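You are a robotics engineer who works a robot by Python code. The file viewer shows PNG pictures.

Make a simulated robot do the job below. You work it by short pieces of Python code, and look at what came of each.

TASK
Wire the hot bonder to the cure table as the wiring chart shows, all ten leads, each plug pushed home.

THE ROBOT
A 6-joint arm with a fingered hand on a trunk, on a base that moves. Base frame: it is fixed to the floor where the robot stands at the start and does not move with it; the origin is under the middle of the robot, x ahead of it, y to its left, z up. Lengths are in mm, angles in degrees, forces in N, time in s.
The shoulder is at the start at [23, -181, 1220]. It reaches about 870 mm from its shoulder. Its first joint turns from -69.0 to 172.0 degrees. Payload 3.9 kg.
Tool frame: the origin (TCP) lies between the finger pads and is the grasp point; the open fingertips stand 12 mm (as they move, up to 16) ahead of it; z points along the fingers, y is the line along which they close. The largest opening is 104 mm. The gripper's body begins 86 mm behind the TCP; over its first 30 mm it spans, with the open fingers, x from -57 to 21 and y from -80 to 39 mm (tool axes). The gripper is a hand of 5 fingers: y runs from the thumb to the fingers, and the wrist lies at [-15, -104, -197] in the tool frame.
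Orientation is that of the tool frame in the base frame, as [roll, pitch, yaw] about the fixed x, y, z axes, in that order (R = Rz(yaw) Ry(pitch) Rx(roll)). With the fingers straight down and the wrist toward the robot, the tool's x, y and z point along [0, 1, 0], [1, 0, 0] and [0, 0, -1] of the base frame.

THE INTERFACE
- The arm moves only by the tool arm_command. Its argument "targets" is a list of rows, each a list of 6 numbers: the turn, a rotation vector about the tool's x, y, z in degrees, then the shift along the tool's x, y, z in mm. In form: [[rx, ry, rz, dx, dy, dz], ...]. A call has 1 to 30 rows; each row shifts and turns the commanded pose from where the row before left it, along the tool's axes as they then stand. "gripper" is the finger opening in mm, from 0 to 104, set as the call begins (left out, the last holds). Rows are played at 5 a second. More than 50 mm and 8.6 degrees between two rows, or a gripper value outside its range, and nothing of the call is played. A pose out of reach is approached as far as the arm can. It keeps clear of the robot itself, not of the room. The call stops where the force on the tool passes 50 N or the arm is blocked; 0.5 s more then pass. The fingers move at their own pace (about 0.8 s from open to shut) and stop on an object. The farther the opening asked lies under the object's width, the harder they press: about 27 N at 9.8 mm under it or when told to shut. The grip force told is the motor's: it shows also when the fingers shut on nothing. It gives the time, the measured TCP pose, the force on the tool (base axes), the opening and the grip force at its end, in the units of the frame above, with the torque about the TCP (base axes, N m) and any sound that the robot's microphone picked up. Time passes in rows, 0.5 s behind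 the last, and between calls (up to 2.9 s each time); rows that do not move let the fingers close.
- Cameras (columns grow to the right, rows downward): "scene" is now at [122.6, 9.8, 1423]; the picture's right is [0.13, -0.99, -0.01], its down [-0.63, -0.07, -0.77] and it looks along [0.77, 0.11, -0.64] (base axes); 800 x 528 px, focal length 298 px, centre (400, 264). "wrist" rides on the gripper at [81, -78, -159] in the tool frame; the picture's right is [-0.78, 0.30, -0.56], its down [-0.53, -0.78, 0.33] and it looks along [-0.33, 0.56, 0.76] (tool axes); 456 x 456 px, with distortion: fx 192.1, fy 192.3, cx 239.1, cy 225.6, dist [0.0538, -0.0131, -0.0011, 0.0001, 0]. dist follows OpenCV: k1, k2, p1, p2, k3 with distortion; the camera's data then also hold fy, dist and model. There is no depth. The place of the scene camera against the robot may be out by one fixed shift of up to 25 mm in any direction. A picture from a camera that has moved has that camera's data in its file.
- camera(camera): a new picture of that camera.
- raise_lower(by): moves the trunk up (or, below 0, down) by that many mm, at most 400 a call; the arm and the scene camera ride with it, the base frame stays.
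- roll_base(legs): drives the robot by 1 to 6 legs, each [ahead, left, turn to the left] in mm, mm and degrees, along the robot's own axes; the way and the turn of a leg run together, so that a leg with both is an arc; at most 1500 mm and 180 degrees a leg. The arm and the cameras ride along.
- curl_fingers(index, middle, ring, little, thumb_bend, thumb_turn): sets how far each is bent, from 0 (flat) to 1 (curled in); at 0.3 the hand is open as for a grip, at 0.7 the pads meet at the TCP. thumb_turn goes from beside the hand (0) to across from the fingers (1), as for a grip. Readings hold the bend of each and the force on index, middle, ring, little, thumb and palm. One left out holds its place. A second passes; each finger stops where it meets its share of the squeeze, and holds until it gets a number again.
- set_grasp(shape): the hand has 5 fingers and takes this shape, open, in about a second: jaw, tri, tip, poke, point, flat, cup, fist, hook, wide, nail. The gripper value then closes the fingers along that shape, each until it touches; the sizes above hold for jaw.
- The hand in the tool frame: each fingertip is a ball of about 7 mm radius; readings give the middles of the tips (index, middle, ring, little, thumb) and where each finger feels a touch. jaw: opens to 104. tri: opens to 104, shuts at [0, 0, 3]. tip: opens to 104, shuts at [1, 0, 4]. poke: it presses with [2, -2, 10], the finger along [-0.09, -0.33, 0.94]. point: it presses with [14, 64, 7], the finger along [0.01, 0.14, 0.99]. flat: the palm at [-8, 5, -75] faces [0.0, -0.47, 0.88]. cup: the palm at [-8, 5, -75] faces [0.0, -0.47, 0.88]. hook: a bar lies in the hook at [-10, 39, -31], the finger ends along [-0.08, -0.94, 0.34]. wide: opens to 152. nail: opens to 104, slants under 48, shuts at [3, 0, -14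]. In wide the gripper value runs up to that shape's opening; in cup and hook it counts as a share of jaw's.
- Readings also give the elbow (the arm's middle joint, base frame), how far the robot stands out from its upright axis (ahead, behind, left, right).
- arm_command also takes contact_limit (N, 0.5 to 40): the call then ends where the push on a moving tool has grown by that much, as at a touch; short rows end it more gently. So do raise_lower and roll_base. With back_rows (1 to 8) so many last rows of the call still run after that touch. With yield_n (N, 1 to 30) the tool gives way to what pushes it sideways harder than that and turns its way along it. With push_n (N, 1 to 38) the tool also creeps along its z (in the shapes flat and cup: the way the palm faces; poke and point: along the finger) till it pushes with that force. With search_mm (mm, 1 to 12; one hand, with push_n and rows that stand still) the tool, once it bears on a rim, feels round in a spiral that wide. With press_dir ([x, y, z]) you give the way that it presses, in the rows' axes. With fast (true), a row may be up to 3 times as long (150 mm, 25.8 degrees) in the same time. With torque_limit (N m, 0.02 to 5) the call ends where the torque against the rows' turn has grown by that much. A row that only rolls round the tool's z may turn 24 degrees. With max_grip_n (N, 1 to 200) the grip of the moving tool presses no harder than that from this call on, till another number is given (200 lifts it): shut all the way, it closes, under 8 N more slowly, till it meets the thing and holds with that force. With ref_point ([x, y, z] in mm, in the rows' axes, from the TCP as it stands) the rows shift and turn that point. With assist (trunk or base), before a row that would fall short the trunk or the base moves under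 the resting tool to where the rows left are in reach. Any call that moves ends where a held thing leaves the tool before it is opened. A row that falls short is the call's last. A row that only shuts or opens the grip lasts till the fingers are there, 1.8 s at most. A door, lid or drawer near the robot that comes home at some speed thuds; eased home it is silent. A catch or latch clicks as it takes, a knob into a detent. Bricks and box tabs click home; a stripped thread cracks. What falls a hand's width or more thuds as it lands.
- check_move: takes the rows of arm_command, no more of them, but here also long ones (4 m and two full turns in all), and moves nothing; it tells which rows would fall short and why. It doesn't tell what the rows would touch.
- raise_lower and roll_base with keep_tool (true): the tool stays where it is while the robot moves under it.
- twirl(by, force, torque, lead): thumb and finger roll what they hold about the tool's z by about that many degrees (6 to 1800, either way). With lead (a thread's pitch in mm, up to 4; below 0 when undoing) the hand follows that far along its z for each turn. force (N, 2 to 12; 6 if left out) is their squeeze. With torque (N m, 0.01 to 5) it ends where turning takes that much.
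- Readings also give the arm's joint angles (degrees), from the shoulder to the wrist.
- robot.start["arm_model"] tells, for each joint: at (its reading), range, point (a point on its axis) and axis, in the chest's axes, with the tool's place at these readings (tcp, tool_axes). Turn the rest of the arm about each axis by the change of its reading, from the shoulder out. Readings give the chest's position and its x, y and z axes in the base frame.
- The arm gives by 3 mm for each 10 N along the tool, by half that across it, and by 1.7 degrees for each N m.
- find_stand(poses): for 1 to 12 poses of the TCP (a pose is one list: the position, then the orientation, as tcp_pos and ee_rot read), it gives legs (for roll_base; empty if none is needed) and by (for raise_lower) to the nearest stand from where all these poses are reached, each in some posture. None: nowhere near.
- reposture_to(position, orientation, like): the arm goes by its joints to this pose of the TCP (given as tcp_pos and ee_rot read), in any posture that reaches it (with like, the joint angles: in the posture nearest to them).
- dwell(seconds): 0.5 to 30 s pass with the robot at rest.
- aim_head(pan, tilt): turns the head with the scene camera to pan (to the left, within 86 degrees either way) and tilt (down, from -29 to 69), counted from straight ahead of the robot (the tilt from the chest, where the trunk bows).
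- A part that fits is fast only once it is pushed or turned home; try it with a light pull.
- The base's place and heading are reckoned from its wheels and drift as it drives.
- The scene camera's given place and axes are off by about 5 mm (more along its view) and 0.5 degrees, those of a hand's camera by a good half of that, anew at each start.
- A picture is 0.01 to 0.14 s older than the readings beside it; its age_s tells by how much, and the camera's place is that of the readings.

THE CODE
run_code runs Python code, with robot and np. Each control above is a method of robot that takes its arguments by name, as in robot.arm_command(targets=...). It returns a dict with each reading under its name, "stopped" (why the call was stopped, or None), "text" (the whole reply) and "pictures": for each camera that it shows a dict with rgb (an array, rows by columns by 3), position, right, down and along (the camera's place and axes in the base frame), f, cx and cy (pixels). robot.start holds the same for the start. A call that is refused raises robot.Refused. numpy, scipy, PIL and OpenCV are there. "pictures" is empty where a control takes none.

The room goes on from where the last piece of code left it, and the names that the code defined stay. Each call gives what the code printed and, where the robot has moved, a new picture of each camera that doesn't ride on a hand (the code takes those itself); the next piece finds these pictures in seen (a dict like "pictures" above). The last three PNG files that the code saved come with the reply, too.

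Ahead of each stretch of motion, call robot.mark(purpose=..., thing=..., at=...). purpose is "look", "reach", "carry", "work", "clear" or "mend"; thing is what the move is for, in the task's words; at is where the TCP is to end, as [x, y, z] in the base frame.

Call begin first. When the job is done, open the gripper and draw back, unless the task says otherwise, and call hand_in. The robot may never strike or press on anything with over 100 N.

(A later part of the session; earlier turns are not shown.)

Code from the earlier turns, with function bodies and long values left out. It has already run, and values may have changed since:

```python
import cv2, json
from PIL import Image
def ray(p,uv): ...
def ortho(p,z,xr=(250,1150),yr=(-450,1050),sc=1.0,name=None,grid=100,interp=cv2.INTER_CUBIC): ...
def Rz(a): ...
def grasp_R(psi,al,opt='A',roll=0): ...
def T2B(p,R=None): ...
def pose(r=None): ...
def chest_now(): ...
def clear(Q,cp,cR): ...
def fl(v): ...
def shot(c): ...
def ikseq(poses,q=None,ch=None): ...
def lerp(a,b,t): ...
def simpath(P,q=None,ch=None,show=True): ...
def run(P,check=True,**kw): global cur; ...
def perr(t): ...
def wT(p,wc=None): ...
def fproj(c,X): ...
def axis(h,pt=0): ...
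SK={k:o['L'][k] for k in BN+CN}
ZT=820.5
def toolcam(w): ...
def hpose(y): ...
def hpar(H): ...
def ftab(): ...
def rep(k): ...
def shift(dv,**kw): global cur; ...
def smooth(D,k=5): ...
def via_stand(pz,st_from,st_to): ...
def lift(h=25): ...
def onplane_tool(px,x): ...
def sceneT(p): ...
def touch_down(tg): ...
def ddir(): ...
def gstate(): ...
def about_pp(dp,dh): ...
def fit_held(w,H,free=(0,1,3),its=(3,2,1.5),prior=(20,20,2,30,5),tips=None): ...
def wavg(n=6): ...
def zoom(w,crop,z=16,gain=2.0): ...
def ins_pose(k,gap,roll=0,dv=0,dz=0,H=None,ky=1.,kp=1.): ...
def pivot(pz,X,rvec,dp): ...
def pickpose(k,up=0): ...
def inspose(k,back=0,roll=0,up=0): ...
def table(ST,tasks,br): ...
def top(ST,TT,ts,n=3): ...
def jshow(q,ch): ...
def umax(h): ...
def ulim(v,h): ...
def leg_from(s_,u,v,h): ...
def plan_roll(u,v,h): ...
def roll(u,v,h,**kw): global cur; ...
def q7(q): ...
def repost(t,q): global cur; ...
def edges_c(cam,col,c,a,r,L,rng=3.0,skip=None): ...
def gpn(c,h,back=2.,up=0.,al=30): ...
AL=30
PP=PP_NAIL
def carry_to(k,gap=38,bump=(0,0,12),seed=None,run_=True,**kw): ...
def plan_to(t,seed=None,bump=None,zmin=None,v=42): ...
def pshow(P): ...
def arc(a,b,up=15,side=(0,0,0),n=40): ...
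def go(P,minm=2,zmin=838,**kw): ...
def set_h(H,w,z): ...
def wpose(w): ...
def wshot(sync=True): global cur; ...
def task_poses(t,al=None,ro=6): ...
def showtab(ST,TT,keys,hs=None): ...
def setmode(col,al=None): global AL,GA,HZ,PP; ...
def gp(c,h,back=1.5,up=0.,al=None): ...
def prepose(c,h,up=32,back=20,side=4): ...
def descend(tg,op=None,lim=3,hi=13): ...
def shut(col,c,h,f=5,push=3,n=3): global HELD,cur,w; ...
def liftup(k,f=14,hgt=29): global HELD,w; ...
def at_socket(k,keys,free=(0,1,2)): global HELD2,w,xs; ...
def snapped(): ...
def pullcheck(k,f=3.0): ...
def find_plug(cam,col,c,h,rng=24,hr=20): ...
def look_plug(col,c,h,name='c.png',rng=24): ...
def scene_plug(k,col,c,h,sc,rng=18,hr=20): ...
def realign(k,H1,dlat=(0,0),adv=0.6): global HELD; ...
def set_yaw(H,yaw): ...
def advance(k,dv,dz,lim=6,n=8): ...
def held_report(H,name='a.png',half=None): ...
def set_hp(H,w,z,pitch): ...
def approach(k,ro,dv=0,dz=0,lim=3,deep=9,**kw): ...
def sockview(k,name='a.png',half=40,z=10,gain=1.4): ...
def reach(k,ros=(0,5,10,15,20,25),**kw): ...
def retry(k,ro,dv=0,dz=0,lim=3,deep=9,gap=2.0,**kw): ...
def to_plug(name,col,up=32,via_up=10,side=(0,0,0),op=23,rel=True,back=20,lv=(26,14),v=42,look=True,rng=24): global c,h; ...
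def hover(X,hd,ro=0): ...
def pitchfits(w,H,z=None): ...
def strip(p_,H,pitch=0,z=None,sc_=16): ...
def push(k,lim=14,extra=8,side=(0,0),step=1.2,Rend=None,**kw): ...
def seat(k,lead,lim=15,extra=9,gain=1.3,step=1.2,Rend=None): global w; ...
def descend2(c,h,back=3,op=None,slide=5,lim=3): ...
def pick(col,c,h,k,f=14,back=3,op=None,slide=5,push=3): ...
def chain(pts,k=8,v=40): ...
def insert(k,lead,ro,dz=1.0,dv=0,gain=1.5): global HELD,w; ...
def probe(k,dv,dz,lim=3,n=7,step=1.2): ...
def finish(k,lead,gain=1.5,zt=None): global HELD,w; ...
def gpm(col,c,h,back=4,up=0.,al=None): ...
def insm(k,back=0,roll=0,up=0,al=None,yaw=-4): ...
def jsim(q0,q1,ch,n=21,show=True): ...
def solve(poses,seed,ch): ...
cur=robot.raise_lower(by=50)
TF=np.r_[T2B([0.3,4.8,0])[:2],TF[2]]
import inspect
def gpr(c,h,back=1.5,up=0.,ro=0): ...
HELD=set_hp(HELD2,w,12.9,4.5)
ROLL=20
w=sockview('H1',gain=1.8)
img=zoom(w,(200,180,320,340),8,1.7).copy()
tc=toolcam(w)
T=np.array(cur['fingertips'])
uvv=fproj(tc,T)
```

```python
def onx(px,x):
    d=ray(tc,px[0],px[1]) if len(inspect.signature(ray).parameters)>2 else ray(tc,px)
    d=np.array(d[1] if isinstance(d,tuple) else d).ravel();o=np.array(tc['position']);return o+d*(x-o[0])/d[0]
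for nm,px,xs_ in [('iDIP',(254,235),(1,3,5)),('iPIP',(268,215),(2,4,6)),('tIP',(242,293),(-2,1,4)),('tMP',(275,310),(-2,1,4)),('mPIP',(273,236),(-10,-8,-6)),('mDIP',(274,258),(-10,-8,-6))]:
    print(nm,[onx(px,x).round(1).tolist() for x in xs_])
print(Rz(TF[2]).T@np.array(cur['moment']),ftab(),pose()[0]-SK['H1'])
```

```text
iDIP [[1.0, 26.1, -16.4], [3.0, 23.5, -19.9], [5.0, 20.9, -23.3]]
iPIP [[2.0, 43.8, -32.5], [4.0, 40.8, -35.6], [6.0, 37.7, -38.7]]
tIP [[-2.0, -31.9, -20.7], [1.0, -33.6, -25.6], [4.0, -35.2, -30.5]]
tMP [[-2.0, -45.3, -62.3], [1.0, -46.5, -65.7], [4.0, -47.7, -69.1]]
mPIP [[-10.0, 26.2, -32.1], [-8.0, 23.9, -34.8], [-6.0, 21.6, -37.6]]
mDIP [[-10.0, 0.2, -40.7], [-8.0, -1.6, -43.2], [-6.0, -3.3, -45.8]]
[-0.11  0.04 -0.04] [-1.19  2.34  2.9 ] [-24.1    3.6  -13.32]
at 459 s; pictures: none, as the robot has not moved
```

```python
CAP={'i':[((2.3,9.9,-14.3),(1,26.1,-16.4),7.5),((1,26.1,-16.4),(2,43.8,-32.5),8.3),((2,43.8,-32.5),(2,38,-75),9)],'t':[((1.1,-13.2,-14.8),(-1,-32.5,-22),8),((-1,-32.5,-22),(0,-46,-64),9.5)]}
def cyl_d(X,s,r,L=27):
    d=X-s;rad=np.hypot(d[:,1],d[:,2])-r;ax=-d[:,0]-L
    return np.where((rad>0)&(ax>0),np.hypot(rad,ax),np.maximum(rad,ax))
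def gaps(pz,k,rt=7.6,ri=7.65,full=False):
    p,R=pz;out=[]
    for f,s,r in(('t',SK[k]+[0,42,0],rt),('i',SK[k]+[0,-42,0],ri)):
        b=(99,None)
        for a_,b_,rr in CAP[f]:
            X=p+(np.array(a_)+np.linspace(0,1,15)[:,None]*(np.array(b_)-np.array(a_)))@R.T;d=cyl_d(X,s,r)-rr;i=d.argmin()
            if d[i]<b[0]: b=(d[i],X[i]-s)
        out.append((round(b[0],1),b[1].round(0).tolist()) if full else round(b[0],1))
    return out
print('now',gaps(pose(),'H1',full=True))
print('ev1',gaps(ins_pose('H1',0.2,12,dv=-2.4,dz=-0.2,kp=0.45),'H1',full=True))
print('ev2',gaps(ins_pose('H1',1.4,12,dv=-0.7,dz=0.1,kp=0.45),'H1',full=True))
for ky in (1,0.5,0):
  for kp in (0.45,0,-1):
    for ro in (8,12,15,18,21): print(ky,kp,ro,[gaps(ins_pose('H1',g,ro,ky=ky,kp=kp),'H1') for g in (1,-3,-9)])
```

```text
now [(np.float64(4.2), [-29.0, -13.0, 17.0]), (np.float64(2.1), [-36.0, 11.0, -5.0])]
ev1 [(np.float64(1.4), [-27.0, -14.0, 12.0]), (np.float64(-1.6), [-33.0, 9.0, -2.0])]
ev2 [(np.float64(0.4), [-28.0, -12.0, 12.0]), (np.float64(0.1), [-35.0, 11.0, -1.0])]
1 0.45 8 [[np.float64(-2.2), np.float64(-0.0)], [np.float64(-2.3), np.float64(-3.6)], [np.float64(-2.3), np.float64(-8.3)]]
1 0.45 12 [[np.float64(-0.2), np.float64(-0.0)], [np.float64(-0.2), np.float64(-3.7)], [np.float64(-0.2), np.float64(-8.7)]]
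1 0.45 15 [[np.float64(1.4), np.float64(0.1)], [np.float64(1.4), np.float64(-3.7)], [np.float64(1.4), np.float64(-8.7)]]
1 0.45 18 [[np.float64(3.1), np.float64(0.3)], [np.float64(3.1), np.float64(-3.5)], [np.float64(3.1), np.float64(-8.7)]]
1 0.45 21 [[np.float64(4.8), np.float64(0.6)], [np.float64(4.7), np.float64(-3.1)], [np.float64(4.7), np.float64(-8.6)]]
1 0 8 [[np.float64(-2.9), np.float64(0.2)], [np.float64(-3.0), np.float64(-3.4)], [np.float64(-3.0), np.float64(-8.4)]]
1 0 12 [[np.float64(-1.0), np.float64(0.3)], [np.float64(-1.0), np.float64(-3.4)], [np.float64(-1.0), np.float64(-8.4)]]
1 0 15 [[np.float64(0.6), np.float64(0.5)], [np.float64(0.6), np.float64(-3.3)], [np.float64(0.6), np.float64(-8.4)]]
1 0 18 [[np.float64(2.2), np.float64(0.8)], [np.float64(2.2), np.float64(-2.9)], [np.float64(2.2), np.float64(-8.4)]]
1 0 21 [[np.float64(3.9), np.float64(1.2)], [np.float64(3.8), np.float64(-2.6)], [np.float64(3.8), np.float64(-7.8)]]
1 -1 8 [[np.float64(-4.4), np.float64(0.7)], [np.float64(-4.5), np.float64(-2.9)], [np.float64(-4.5), np.float64(-7.9)]]
1 -1 12 [[np.float64(-2.6), np.float64(1.0)], [np.float64(-2.7), np.float64(-2.6)], [np.float64(-2.7), np.float64(-7.9)]]
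1 -1 15 [[np.float64(-1.2), np.float64(1.4)], [np.float64(-1.3), np.float64(-2.2)], [np.float64(-1.3), np.float64(-7.6)]]
1 -1 18 [[np.float64(0.3), np.float64(1.9)], [np.float64(0.3), np.float64(-1.7)], [np.float64(0.3), np.float64(-7.1)]]
1 -1 21 [[np.float64(1.9), np.float64(2.5)], [np.float64(1.9), np.float64(-1.1)], [np.float64(1.9), np.float64(-6.4)]]
0.5 0.45 8 [[np.float64(-0.3), np.float64(-3.2)], [np.float64(-0.7), np.float64(-6.9)], [np.float64(-0.7), np.float64(-10.6)]]
0.5 0.45 12 [[np.float64(1.5), np.float64(-3.1)], [np.float64(1.1), np.float64(-6.9)], [np.float64(1.1), np.float64(-11.5)]]
0.5 0.45 15 [[np.float64(2.9), np.float64(-2.9)], [np.float64(2.5), np.float64(-6.7)], [np.float64(2.5), np.float64(-11.5)]]
0.5 0.45 18 [[np.float64(4.4), np.float64(-2.7)], [np.float64(4.1), np.float64(-6.5)], [np.float64(4.1), np.float64(-11.3)]]
0.5 0.45 21 [[np.float64(5.9), np.float64(-2.3)], [np.float64(5.6), np.float64(-6.0)], [np.float64(5.6), np.float64(-11.0)]]
0.5 0 8 [[np.float64(-0.9), np.float64(-3.0)], [np.float64(-1.5), np.float64(-6.7)], [np.float64(-1.5), np.float64(-11.2)]]
0.5 0 12 [[np.float64(0.8), np.float64(-2.8)], [np.float64(0.3), np.float64(-6.6)], [np.float64(0.3), np.float64(-11.2)]]
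0.5 0 15 [[np.float64(2.1), np.float64(-2.6)], [np.float64(1.7), np.float64(-6.2)], [np.float64(1.7), np.float64(-11.2)]]
0.5 0 18 [[np.float64(3.5), np.float64(-2.2)], [np.float64(3.2), np.float64(-6.0)], [np.float64(3.2), np.float64(-10.6)]]
0.5 0 21 [[np.float64(5.0), np.float64(-1.7)], [np.float64(4.7), np.float64(-5.5)], [np.float64(4.7), np.float64(-10.1)]]
0.5 -1 8 [[np.float64(-2.1), np.float64(-2.5)], [np.float64(-2.9), np.float64(-6.2)], [np.float64(-2.9), np.float64(-10.6)]]
0.5 -1 12 [[np.float64(-0.7), np.float64(-2.1)], [np.float64(-1.4), np.float64(-5.8)], [np.float64(-1.4), np.float64(-10.6)]]
0.5 -1 15 [[np.float64(0.4), np.float64(-1.6)], [np.float64(-0.2), np.float64(-5.3)], [np.float64(-0.2), np.float64(-10.0)]]
0.5 -1 18 [[np.float64(1.7), np.float64(-1.1)], [np.float64(1.2), np.float64(-4.8)], [np.float64(1.2), np.float64(-9.4)]]
0.5 -1 21 [[np.float64(3.1), np.float64(-0.4)], [np.float64(2.6), np.float64(-4.0)], [np.float64(2.6), np.float64(-8.8)]]
0 0.45 8 [[np.float64(2.2), np.float64(-6.3)], [np.float64(1.1), np.float64(-9.6)], [np.float64(1.0), np.float64(-12.3)]]
0 0.45 12 [[np.float64(3.7), np.float64(-6.0)], [np.float64(2.7), np.float64(-9.6)], [np.float64(2.6), np.float64(-14.4)]]
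0 0.45 15 [[np.float64(4.9), np.float64(-5.9)], [np.float64(4.0), np.float64(-9.2)], [np.float64(3.9), np.float64(-14.0)]]
0 0.45 18 [[np.float64(6.2), np.float64(-5.6)], [np.float64(5.3), np.float64(-9.2)], [np.float64(5.3), np.float64(-13.0)]]
0 0.45 21 [[np.float64(7.5), np.float64(-5.1)], [np.float64(6.7), np.float64(-8.8)], [np.float64(6.7), np.float64(-11.0)]]
0 0 8 [[np.float64(1.7), np.float64(-6.0)], [np.float64(0.4), np.float64(-9.4)], [np.float64(0.3), np.float64(-13.1)]]
0 0 12 [[np.float64(3.0), np.float64(-5.8)], [np.float64(1.9), np.float64(-9.4)], [np.float64(1.8), np.float64(-14.1)]]
0 0 15 [[np.float64(4.2), np.float64(-5.4)], [np.float64(3.2), np.float64(-9.0)], [np.float64(3.1), np.float64(-13.7)]]
0 0 18 [[np.float64(5.4), np.float64(-5.1)], [np.float64(4.4), np.float64(-8.6)], [np.float64(4.4), np.float64(-12.2)]]
0 0 21 [[np.float64(6.7), np.float64(-4.5)], [np.float64(5.8), np.float64(-8.1)], [np.float64(5.7), np.float64(-10.1)]]
0 -1 8 [[np.float64(0.7), np.float64(-5.6)], [np.float64(-0.9), np.float64(-9.1)], [np.float64(-1.0), np.float64(-13.6)]]
0 -1 12 [[np.float64(1.7), np.float64(-5.1)], [np.float64(0.3), np.float64(-8.6)], [np.float64(0.2), np.float64(-13.1)]]
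0 -1 15 [[np.float64(2.6), np.float64(-4.6)], [np.float64(1.4), np.float64(-8.1)], [np.float64(1.2), np.float64(-12.3)]]
0 -1 18 [[np.float64(3.7), np.float64(-4.0)], [np.float64(2.5), np.float64(-7.6)], [np.float64(2.4), np.float64(-10.3)]]
0 -1 21 [[np.float64(4.8), np.float64(-3.2)], [np.float64(3.7), np.float64(-6.7)], [np.float64(3.6), np.float64(-8.2)]]
at 459 s; pictures: none, as the robot has not moved
```

```python
def gaps2(pz,k,rt=7.6,ri=7.65,dy=-1.0):
    p,R=pz;out=[]
    for f,s,r in(('t',SK[k]+[0,42,0],rt),('i',SK[k]+[0,-42,0],ri)):
        b=99;bb=99
        for a_,b_,rr in CAP[f]:
            X=p+(np.array(a_)+[0,dy,0]+np.linspace(0,1,15)[:,None]*(np.array(b_)-np.array(a_)))@R.T
            b=min(b,(cyl_d(X,s,r)-rr).min());bb=min(bb,(cyl_d(X,s,3.6,37)-rr).min())
        out+=[float(round(b,1)),float(round(bb,1))]
    return out
print('thumb body,boot | index body,boot')
print('now',gaps2(pose(),'H1'));print('ev1',gaps2(ins_pose('H1',0.2,12,dv=-2.4,dz=-0.2,kp=0.45),'H1'));print('ev2',gaps2(ins_pose('H1',1.4,12,dv=-0.7,dz=0.1,kp=0.45),'H1'))
def Hvar(dx,yaw,pitch,col='r',H=None):
    H=dict(H or HELD);y=hpar(H);y[0]+=dx;y[1]+=dx*np.tan(np.radians(yaw));y[3]=yaw;y[4]=pitch;H['c'],H['a']=hpose(y);H['col']=col;return H
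for dx in (6,8):
  for yaw in (4,9,14,19):
    for ro in (4,8,12,16,20):
        H=Hvar(dx,yaw,0);t=ins_pose('H1',-9,ro,H=H);Q,E=ikseq([ins_pose('H1',-9,r_,H=H) for r_ in np.linspace(20,ro,4)])
        print(dx,yaw,ro,gaps2(ins_pose('H1',-4,ro,H=H),'H1'),gaps2(t,'H1'),'cam',clear(Q[-1:],*chest_now()).round())
```

```text
thumb body,boot | index body,boot
now [3.9, 7.8, 2.2, -5.7]
ev1 [0.8, 4.8, -1.5, -7.9]
ev2 [-0.1, 3.8, 0.3, -6.4]
6 4 4 [-2.4, 0.0, -0.8, -2.0] [-4.0, 0.0, -4.8, -2.0] cam [21.]
6 4 8 [-0.7, 2.1, -1.3, -4.4] [-1.9, 2.1, -5.7, -4.4] cam [23.]
6 4 12 [1.2, 4.2, -1.4, -6.9] [0.2, 4.2, -6.0, -6.9] cam [25.]
6 4 16 [3.3, 6.5, -1.2, -8.7] [2.5, 6.5, -5.9, -9.5] cam [26.]
6 4 20 [5.5, 8.8, -1.0, -8.7] [4.8, 8.8, -5.8, -11.5] cam [27.]
6 9 4 [-4.0, -0.3, 1.9, -1.1] [-4.3, -0.3, -2.1, -1.3] cam [14.]
6 9 8 [-2.0, 1.8, 1.6, -3.2] [-2.2, 1.8, -2.8, -3.7] cam [17.]
6 9 12 [0.2, 4.0, 1.5, -5.0] [0.0, 4.0, -3.1, -6.2] cam [18.]
6 9 16 [2.4, 6.3, 1.6, -5.9] [2.3, 6.3, -3.0, -8.8] cam [20.]
6 9 20 [4.7, 8.6, 1.9, -5.9] [4.6, 8.6, -2.7, -9.7] cam [20.]
6 14 4 [-4.4, -0.4, 4.5, 0.8] [-4.4, -0.4, 0.6, -0.4] cam [8.]
6 14 8 [-2.3, 1.7, 4.3, -0.7] [-2.3, 1.7, 0.1, -2.6] cam [10.]
6 14 12 [-0.1, 3.9, 4.3, -1.9] [-0.1, 3.9, -0.1, -4.9] cam [12.]
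6 14 16 [2.2, 6.2, 4.4, -2.5] [2.2, 6.2, -0.0, -6.6] cam [13.]
6 14 20 [4.6, 8.6, 4.7, -2.5] [4.6, 8.6, 0.2, -7.0] cam [14.]
6 19 4 [-4.4, -0.4, 7.1, 3.3] [-4.4, -0.4, 3.4, 1.3] cam [2.]
6 19 8 [-2.3, 1.7, 7.0, 2.2] [-2.3, 1.7, 3.0, -0.5] cam [4.]
6 19 12 [-0.1, 3.9, 7.0, 1.4] [-0.1, 3.9, 2.9, -2.0] cam [6.]
6 19 16 [2.2, 6.2, 7.2, 0.9] [2.2, 6.2, 2.9, -3.0] cam [7.]
6 19 20 [4.6, 8.6, 7.5, 0.8] [4.6, 8.6, 3.2, -3.4] cam [8.]
8 4 4 [-1.0, 0.0, 0.9, -2.0] [-3.8, 0.0, -3.3, -2.0] cam [22.]
8 4 8 [0.4, 2.1, 0.6, -4.3] [-1.8, 2.1, -3.9, -4.4] cam [25.]
8 4 12 [2.2, 4.2, 0.5, -6.5] [0.3, 4.2, -4.2, -6.9] cam [26.]
8 4 16 [4.1, 6.5, 0.6, -7.3] [2.6, 6.5, -4.1, -9.5] cam [28.]
8 4 20 [6.2, 8.8, 0.9, -7.3] [4.9, 8.8, -3.8, -11.2] cam [29.]
8 9 4 [-3.1, -0.3, 3.6, -0.6] [-4.3, -0.3, -0.6, -1.3] cam [16.]
8 9 8 [-1.3, 1.8, 3.4, -2.3] [-2.2, 1.8, -1.0, -3.7] cam [18.]
8 9 12 [0.7, 4.0, 3.3, -3.6] [0.0, 4.0, -1.2, -6.2] cam [20.]
8 9 16 [2.9, 6.3, 3.5, -4.1] [2.3, 6.3, -1.2, -8.4] cam [21.]
8 9 20 [5.1, 8.6, 3.7, -4.0] [4.6, 8.6, -0.9, -8.4] cam [22.]
8 14 4 [-4.4, -0.4, 6.2, 1.8] [-4.4, -0.4, 2.2, -0.2] cam [10.]
8 14 8 [-2.3, 1.7, 6.1, 0.5] [-2.3, 1.7, 1.9, -2.1] cam [12.]
8 14 12 [-0.0, 3.9, 6.1, -0.3] [-0.1, 3.9, 1.7, -3.9] cam [14.]
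8 14 16 [2.3, 6.2, 6.3, -0.7] [2.2, 6.2, 1.8, -4.9] cam [15.]
8 14 20 [4.6, 8.6, 6.6, -0.7] [4.6, 8.6, 2.1, -5.1] cam [16.]
8 19 4 [-4.4, -0.4, 8.8, 4.5] [-4.4, -0.4, 4.9, 1.9] cam [4.]
8 19 8 [-2.3, 1.7, 8.8, 3.6] [-2.3, 1.7, 4.7, 0.5] cam [6.]
8 19 12 [-0.1, 3.9, 8.9, 3.0] [-0.1, 3.9, 4.6, -0.7] cam [8.]
8 19 16 [2.2, 6.2, 9.0, 2.6] [2.2, 6.2, 4.7, -1.4] cam [9.]
8 19 20 [4.6, 8.6, 9.4, 2.7] [4.6, 8.6, 5.0, -1.7] cam [10.]
at 459 s; pictures: none, as the robot has not moved
```

```python
def setcap(xd,xp,xt):
    D=tuple(onx((254,235),xd));Pp=tuple(onx((268,215),xp));I=tuple(onx((242,293),xt));M=tuple(onx((275,310),xt+1))
    CAP['i']=[((2.3,9.9,-14.3),D,7.5),(D,Pp,8.3),(Pp,(xp,36,-78),9)];CAP['t']=[((1.1,-13.2,-14.8),I,8),(I,M,9.5)]
for xd,xp in [(1,2),(2.5,3),(3,4),(4,6),(5,8),(6,10)]:
    setcap(xd,xp,-1)
    f=lambda pz:[(float(a),b) for a,b in gaps(pz,'H1',full=True)][1]
    print(xd,xp,'now',f(pose()),'ev1',f(ins_pose('H1',0.2,12,dv=-2.4,dz=-0.2,kp=0.45)),'| roll16',[f(ins_pose('H1',g,16,kp=0.45))[0] for g in (1,-3,-9)],'roll12',[f(ins_pose('H1',g,12,kp=0.45))[0] for g in (1,-3,-9)])
```

```text
1 2 now (2.1, [-36.0, 11.0, -5.0]) ev1 (-1.7, [-33.0, 9.0, -2.0]) | roll16 [0.1, -3.6, -8.7] roll12 [-0.1, -3.7, -8.7]
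2.5 3 now (1.5, [-36.0, 12.0, -2.0]) ev1 (-1.8, [-33.0, 10.0, 1.0]) | roll16 [-0.2, -3.8, -8.7] roll12 [-0.0, -3.5, -8.1]
3 4 now (1.3, [-36.0, 11.0, 0.0]) ev1 (-1.6, [-33.0, 11.0, 3.0]) | roll16 [-0.2, -3.8, -8.5] roll12 [0.2, -3.2, -6.6]
4 6 now (1.3, [-35.0, 12.0, 4.0]) ev1 (-0.9, [-33.0, 11.0, 6.0]) | roll16 [0.3, -2.9, -5.2] roll12 [1.2, -1.4, -2.8]
5 8 now (1.9, [-35.0, 11.0, 8.0]) ev1 (0.7, [-32.0, 12.0, 9.0]) | roll16 [1.5, -0.7, -1.5] roll12 [2.9, 1.2, 0.7]
6 10 now (3.2, [-34.0, 14.0, 10.0]) ev1 (2.7, [-31.0, 14.0, 11.0]) | roll16 [3.3, 2.0, 1.8] roll12 [4.9, 3.9, 3.8]
at 459 s; pictures: none, as the robot has not moved
```

```python
w=wshot();a=ortho(wT(w),ZT+3,(560,880),(330,730),2.2,None,50);sc=sceneT(shot('scene'));b=ortho(sc,ZT+3,(560,880),(330,730),2.2,None,50)
Image.fromarray(np.hstack([np.clip(a*1.3,0,255).astype(np.uint8),b])).save('a.png')
Image.fromarray(w['rgb']).resize((912,912),Image.LANCZOS).save('b.png')
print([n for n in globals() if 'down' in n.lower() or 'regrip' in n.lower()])
```

```text
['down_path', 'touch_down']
at 459 s; pictures: a.png, b.png
```

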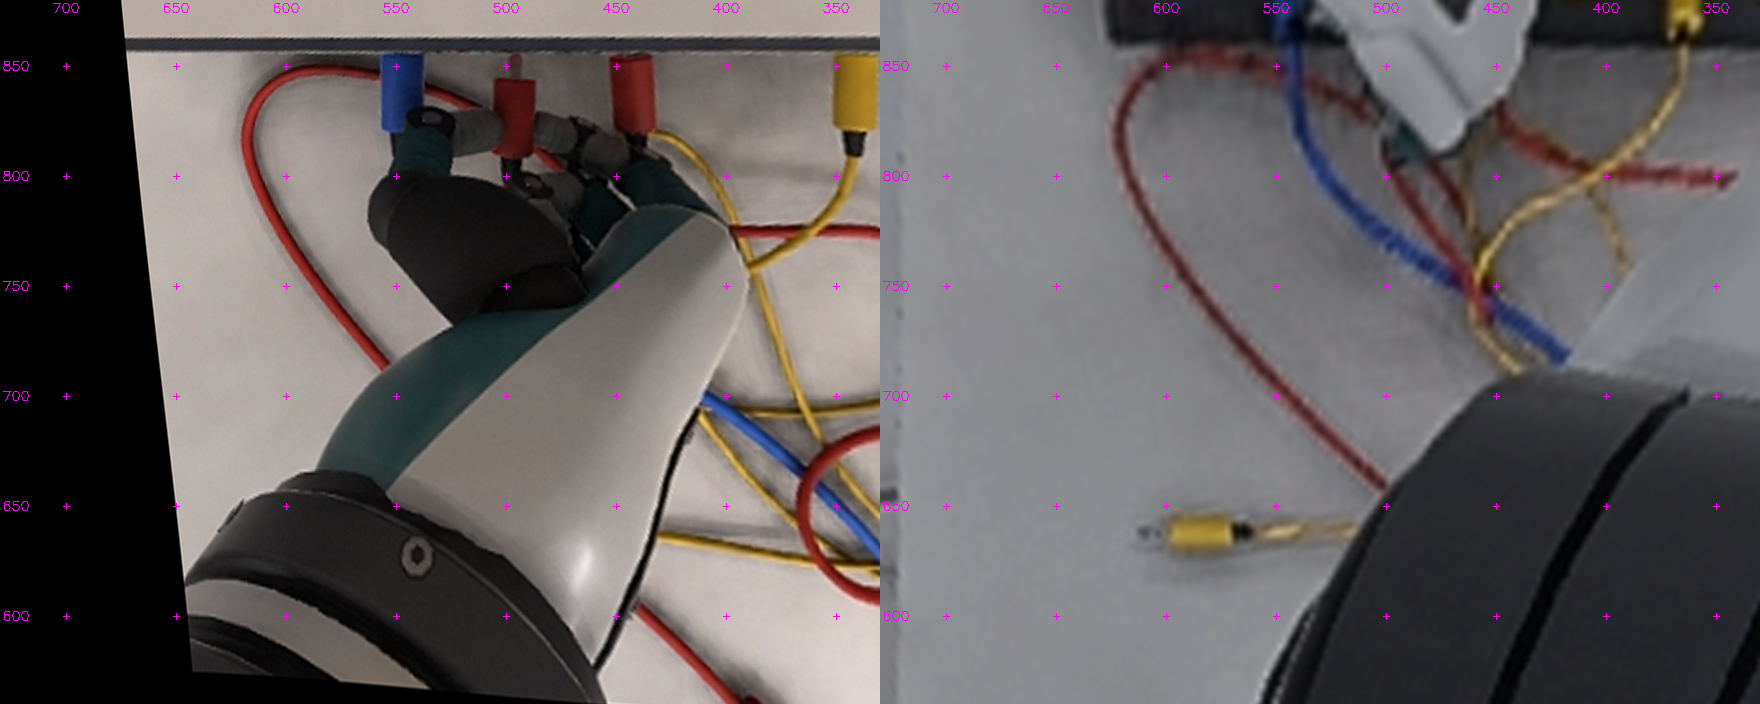

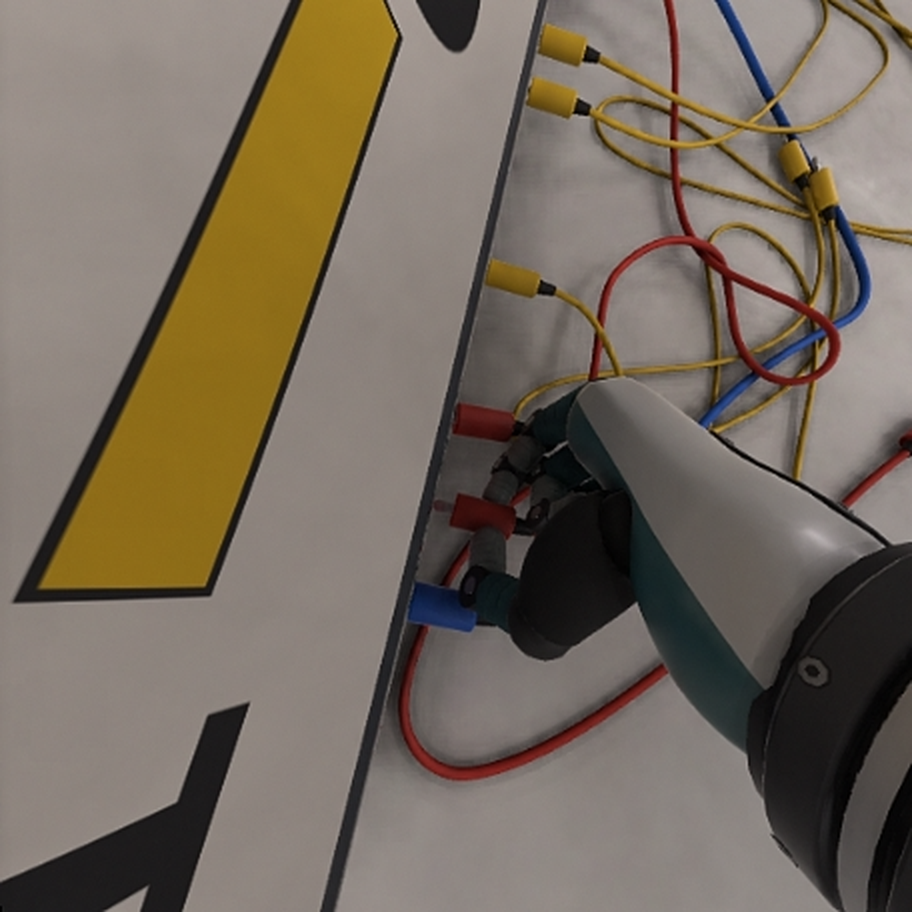

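```python
setcap(4,6,-1)
def gpy(c,h,back=1.5,up=0.,ro=0,dl=0):
    R=grasp_R(h-dl,AL,'A',ro);return (np.r_[np.array(c)[:2],ZT+HZ+up]-back*axis(h)-R@PP,R)
def tipsrel(c,h):
    X=pose()[0]+np.array(cur['fingertips'])[[0,4]]@pose()[1].T;print('tips z',(X[:,2]-ZT).round(1),'l',((X-c)@axis(h+90)).round(1),'s',((X-c)@axis(h)).round(1))
c=np.array([746,535,ZT+7.65]);h=2.
R=grasp_R(h-8.8,AL,'A',5);put=lambda up:(c+[0,0,up]-R@HELD['c'],R)
a=pose();P=chain([a,(a[0]+[-28,0,6],lerp(a,put(0),0.25)[1]),put(38),put(12)],k=6,v=26)
P2=[put(u) for u in (7,4,2.5,1.2,0,-1.2,-2.4,-3.6)]
pshow(P+P2);Q,inf=simpath(P+P2)
```

```text
[[816, 500, 868], [792, 506, 871], [770, 518, 869], [749, 531, 864], [743, 534, 849], [743, 534, 841], [743, 534, 836], [743, 534, 833], [743, 534, 832], [743, 534, 831], [743, 534, 829], [743, 534, 828], [743, 534, 827], [743, 534, 826]]
{'n': 14, 'err': np.float64(0.0), 'margin': [45.0, 76.0, 63.0, 5.0, 21.0, 153.0], 'clear': 33, 'sigma': 53, 'step': 10, 'zmin': 812, 'qend': [-11.0, 53.0, 76.0, -159.0, 92.0, -14.0]}
at 459 s; pictures: none, as the robot has not moved
```

```python
R=grasp_R(h-8.8,AL,'A',6.5)
a=pose();P=chain([a,(a[0]+[-28,0,6],lerp(a,put(0),0.25)[1]),put(38),put(12)],k=6,v=26)
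P2=[put(u) for u in (7,4,2.5,1.2,0,-1.2,-2.4,-3.6)]
robot.mark(purpose='mend',thing='red lead plug, to grip it nearer its rear end',at=fl(T2B(put(0)[0])))
if go(P): run(P2,contact_limit=2.5)
gstate();p,Rr=pose();print((p+Rr@HELD['c']).round(1));tipsrel(c,h)
w=wshot();Image.fromarray(zoom(w,(150,170,350,370),4,1.3)).save('a.png')
```

```text
{'n': 6, 'err': np.float64(0.0), 'margin': [44.0, 77.0, 63.0, 10.0, 23.0, 153.0], 'clear': 33, 'sigma': 53, 'step': 9, 'zmin': 827, 'qend': [-14.0, 56.0, 79.0, -154.0, 91.0, -12.0]}
STOP stopped in row 7: the force on the tool changed by as much as was asked; the commanded pose now lies on the row's line, as far along as the tool got
t 463.5 z 816.0 w 7.5 grip 20.4 [21.7, 0.0, 0.0, 0.0, 21.9, 0.0] tips [2.3, 9.9, -14.3] [-0.9, -13.2, -14.8] touch [[3.5, 5.9, -14.2], None, None, None, [1.0, -8.1, -15.0]] F [ 0.5  0.2 -0.2] stopped in row 7: the force on the tool changed by as much as was asked; the commanded pose now lies on the row's line, as far along as the tool got
[743.6 535.4 829. ]
tips z [8.2 9.8] l [-10.3  13. ] s [-6.9 -6.5]
at 464 s; pictures: scene, a.png
```

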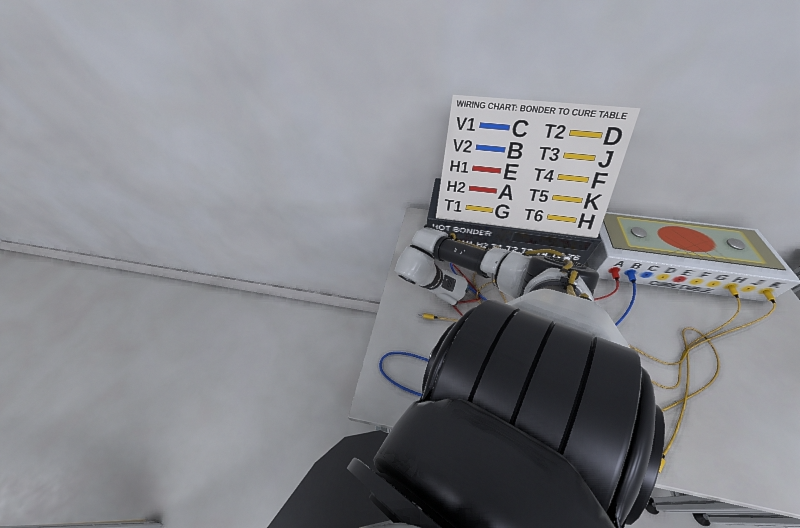

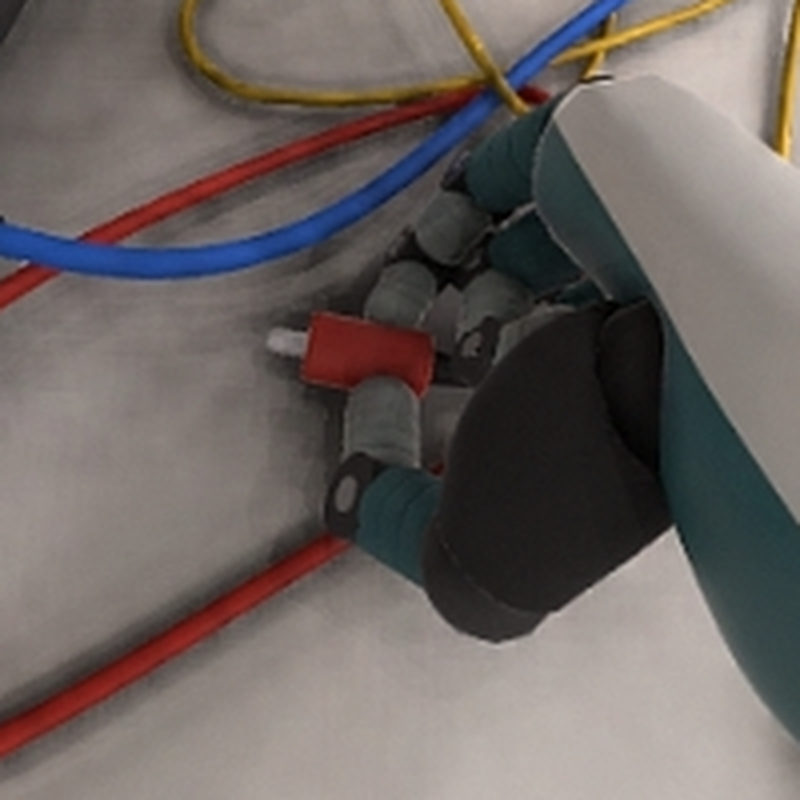

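```python
cur=robot.arm_command(targets=[[0]*6],gripper=18.5);gstate()
c,h=look_plug('r',np.array([743.6,535.4,ZT+7.65]),2.,rng=10);tipsrel(c,h)
```

```text
t 468.8 z 816.7 w 20.3 grip 0.0 [2.0, 0.0, 0.0, 0.0, 0.0, 0.0] tips [2.6, 17.1, -13.8] [2.1, -16.8, -15.3] touch [[-3.1, 20.6, -7.6], None, None, None, None] F [-0.2  0.1  1. ] None
plug [744.  534.4 828.2] 10.6 res 0.2 frac 1.0 moved [ 0.4 -1. ]
tips z [ 7.7 12.4] l [-17.   15.4] s [-5.7  3.2]
at 469 s; pictures: scene, c.png
```

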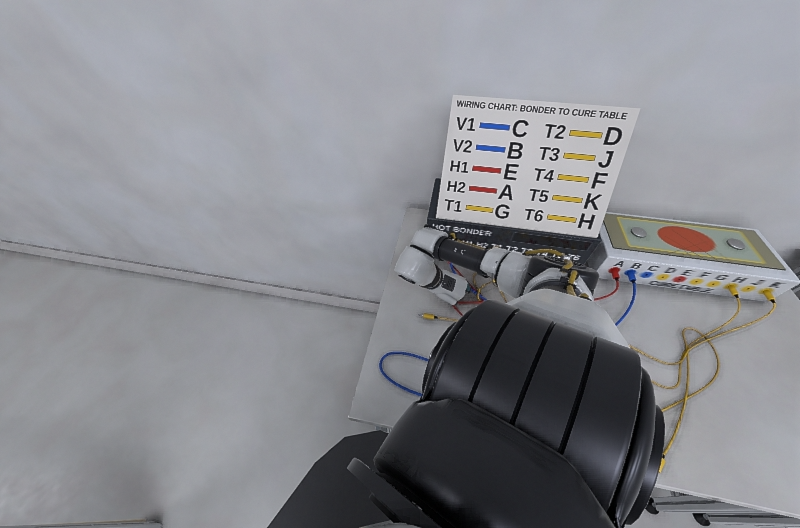

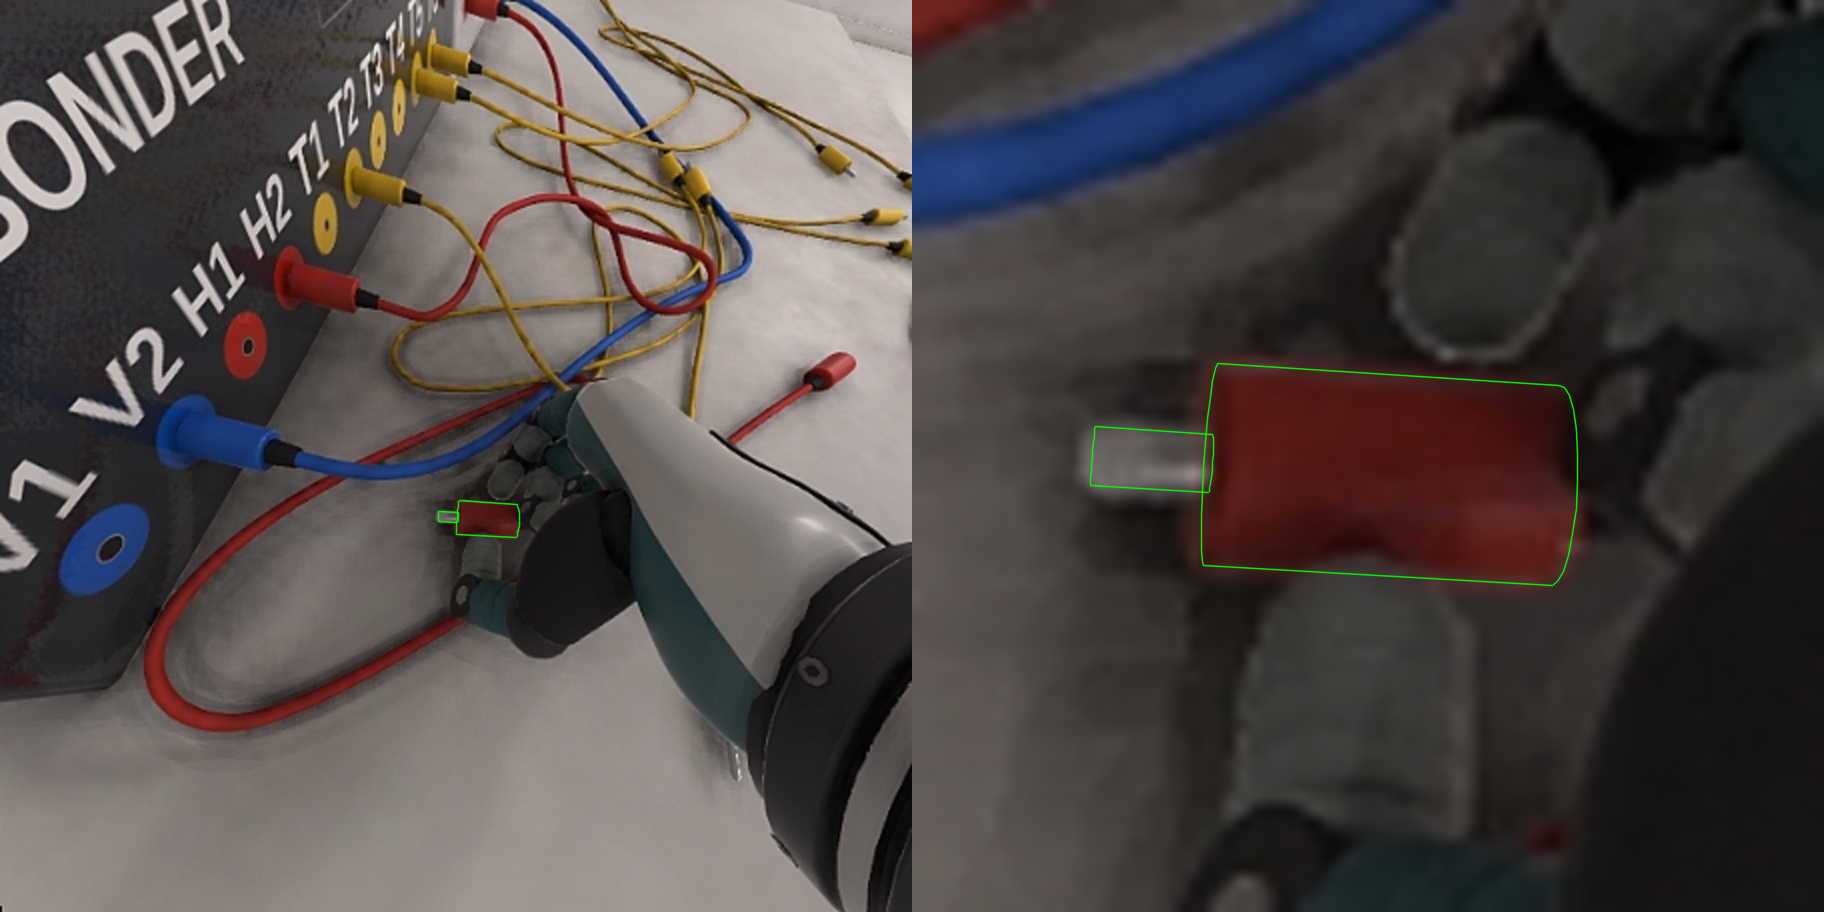

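```python
TS=np.array([[3.5,11.1,-13.6],[3.0,-13.6,-15.6]])
for back in (10,11,12):
    t=gpy(c,h,back,1.3,5,8);X=t[0]+TS@t[1].T;print(back,(X[:,2]-ZT).round(1),((X-c)@axis(h+90)).round(1),((X-c)@axis(h)).round(1))
print(perr(gpy(c,h,11,1.3,5,8)))
P=[lerp(pose(),gpy(c,h,11,2.8,5,8),f) for f in (0.5,1)];simpath(P)
```

```text
10 [ 6.8 10.5] [-11.1  13.3] [-10.2  -8.1]
11 [ 6.8 10.5] [-11.1  13.3] [-11.2  -9.1]
12 [ 6.8 10.5] [-11.1  13.3] [-12.2 -10.1]
(array([9.9, 0.8, 2. ]), array([ 1.1,  0.3, -9.2]))
{'n': 2, 'err': np.float64(0.0), 'margin': [48.0, 78.0, 61.0, 6.0, 26.0, 157.0], 'clear': 50, 'sigma': 75, 'step': 3, 'zmin': 816, 'qend': [-18.0, 56.0, 83.0, -158.0, 88.0, -15.0]}
at 469 s; pictures: none, as the robot has not moved
```

```python
tg=gpy(c,h,10.7,1.6,5,8)
robot.mark(purpose='mend',thing='red lead plug, rear grip',at=fl(T2B(tg[0])))
P=[lerp(pose(),gpy(c,h,10.7,3.4,5,8),f) for f in (0.5,1)]+[tg]
run(P);gstate();c,h=look_plug('r',c,h,rng=8);tipsrel(c,h)
```

```text
t 469.8 z 816.0 w 18.7 grip 0.1 [4.6, 0.0, 0.0, 0.0, 0.1, 0.0] tips [2.0, 15.9, -14.7] [2.1, -16.8, -15.3] touch [[-2.5, 20.1, -7.8], None, None, None, None] F [ 1.5 -0.2  4.5] None
plug [735.1 533.2 828.2] 16.5 res 0.17 frac 1.0 moved [-8.9 -1.2]
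tips z [ 7.4 10.9] l [-16.5  15.2] s [-7.2  0.4]
at 470 s; pictures: scene, c.png
```

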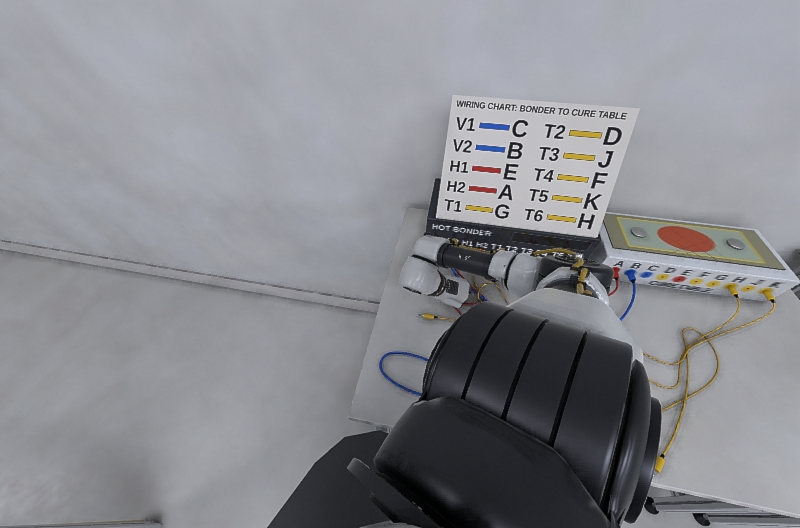

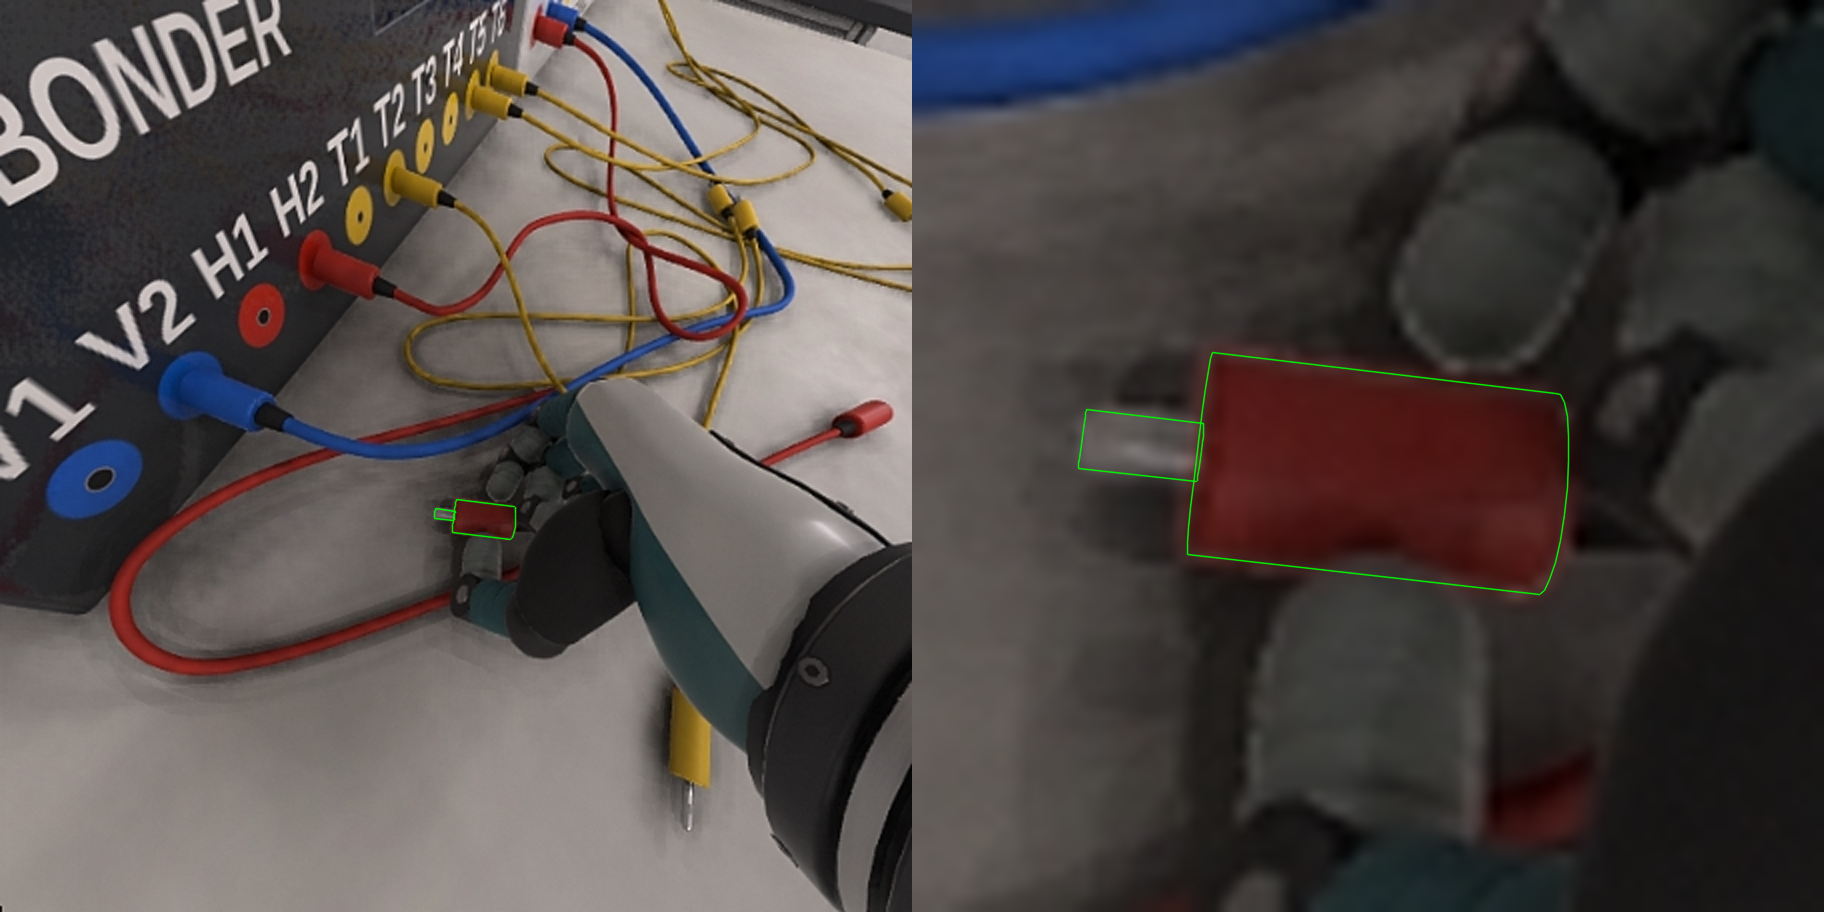

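```python
a=pose();P=[(a[0]+[0,0,5],a[1]),(a[0]+[-1,0,10],a[1]),lerp((a[0]+[0,0,11],a[1]),gpy(c,h,10.7,12,5,9),0.6),gpy(c,h,10.7,12,5,9)]
run(P);gstate();c,h=look_plug('r',c,h,rng=8);tipsrel(c,h)
```

```text
t 471.2 z 823.6 w 18.8 grip 0.0 [0.0, 0.0, 0.0, 0.0, 0.1, 0.1] tips [2.5, 17.1, -13.8] [2.1, -16.8, -15.3] touch None F [ 0.5 -0.9 -0.4] None
plug [735.5 536.2 828.2] 18.2 res 0.09 frac 0.88 moved [0.4 3. ]
tips z [13.8 18.2] l [-17.8  15.4] s [-14.   -8.4]
at 471 s; pictures: scene, c.png
```

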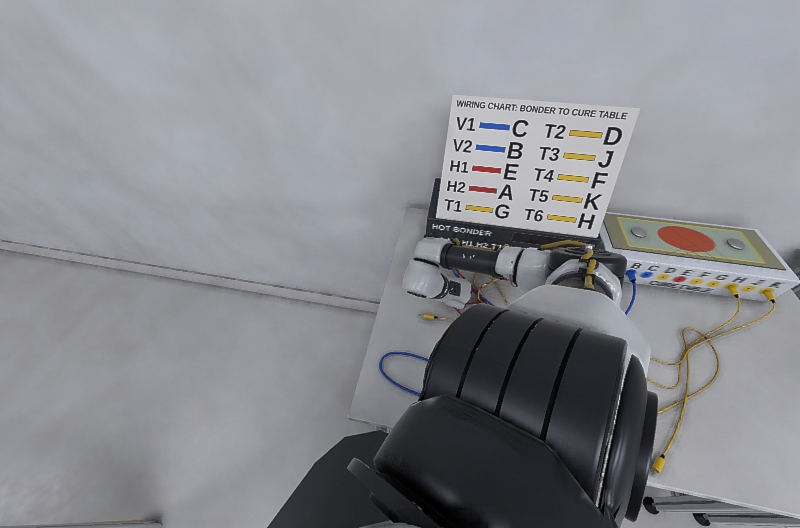

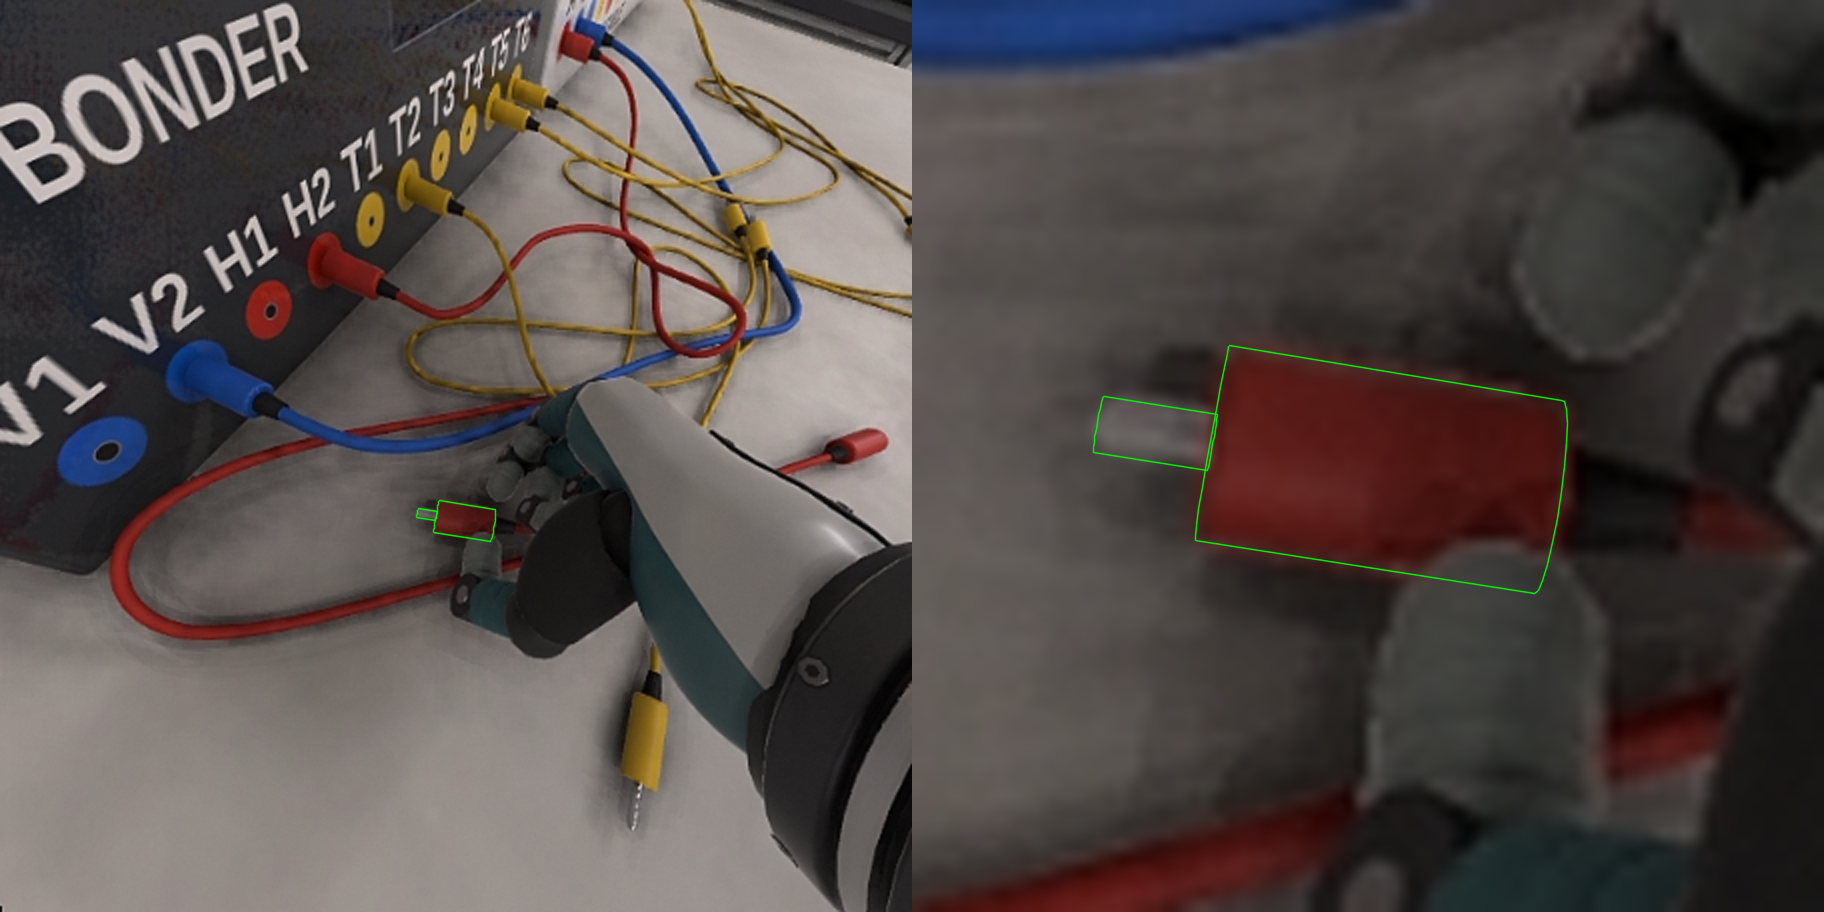

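```python
print(perr(gpy(c,h,10.4,9,5,9.5)))
P=[gpy(c,h,10.4,u,5,9.5) for u in (7,4.5,3,1.7,0.4,-0.9)]
run(P,contact_limit=2.2);gstate();c,h=look_plug('r',c,h,rng=8);tipsrel(c,h)
```

```text
(array([-0.2, -1.2,  0.2]), array([ 0.4,  0. , -1.8]))
STOP stopped in row 6: the force on the tool changed by as much as was asked; the commanded pose now lies on the row's line, as far along as the tool got
t 473.0 z 815.2 w 18.5 grip 0.0 [0.0, 0.1, 0.0, 0.1, 0.0, 0.0] tips [2.5, 17.1, -13.8] [2.1, -16.8, -15.3] touch None F [-0.7  1.1  1.9] stopped in row 6: the force on the tool changed by as much as was asked; the commanded pose now lies on the row's line, as far along as the tool got
plug [735.3 534.1 828.2] 18.9 res 0.14 frac 1.0 moved [-0.2 -2.1]
tips z [ 8.3 12.3] l [-15.9  17.4] s [-12.8  -7.8]
at 473 s; pictures: scene, c.png
```

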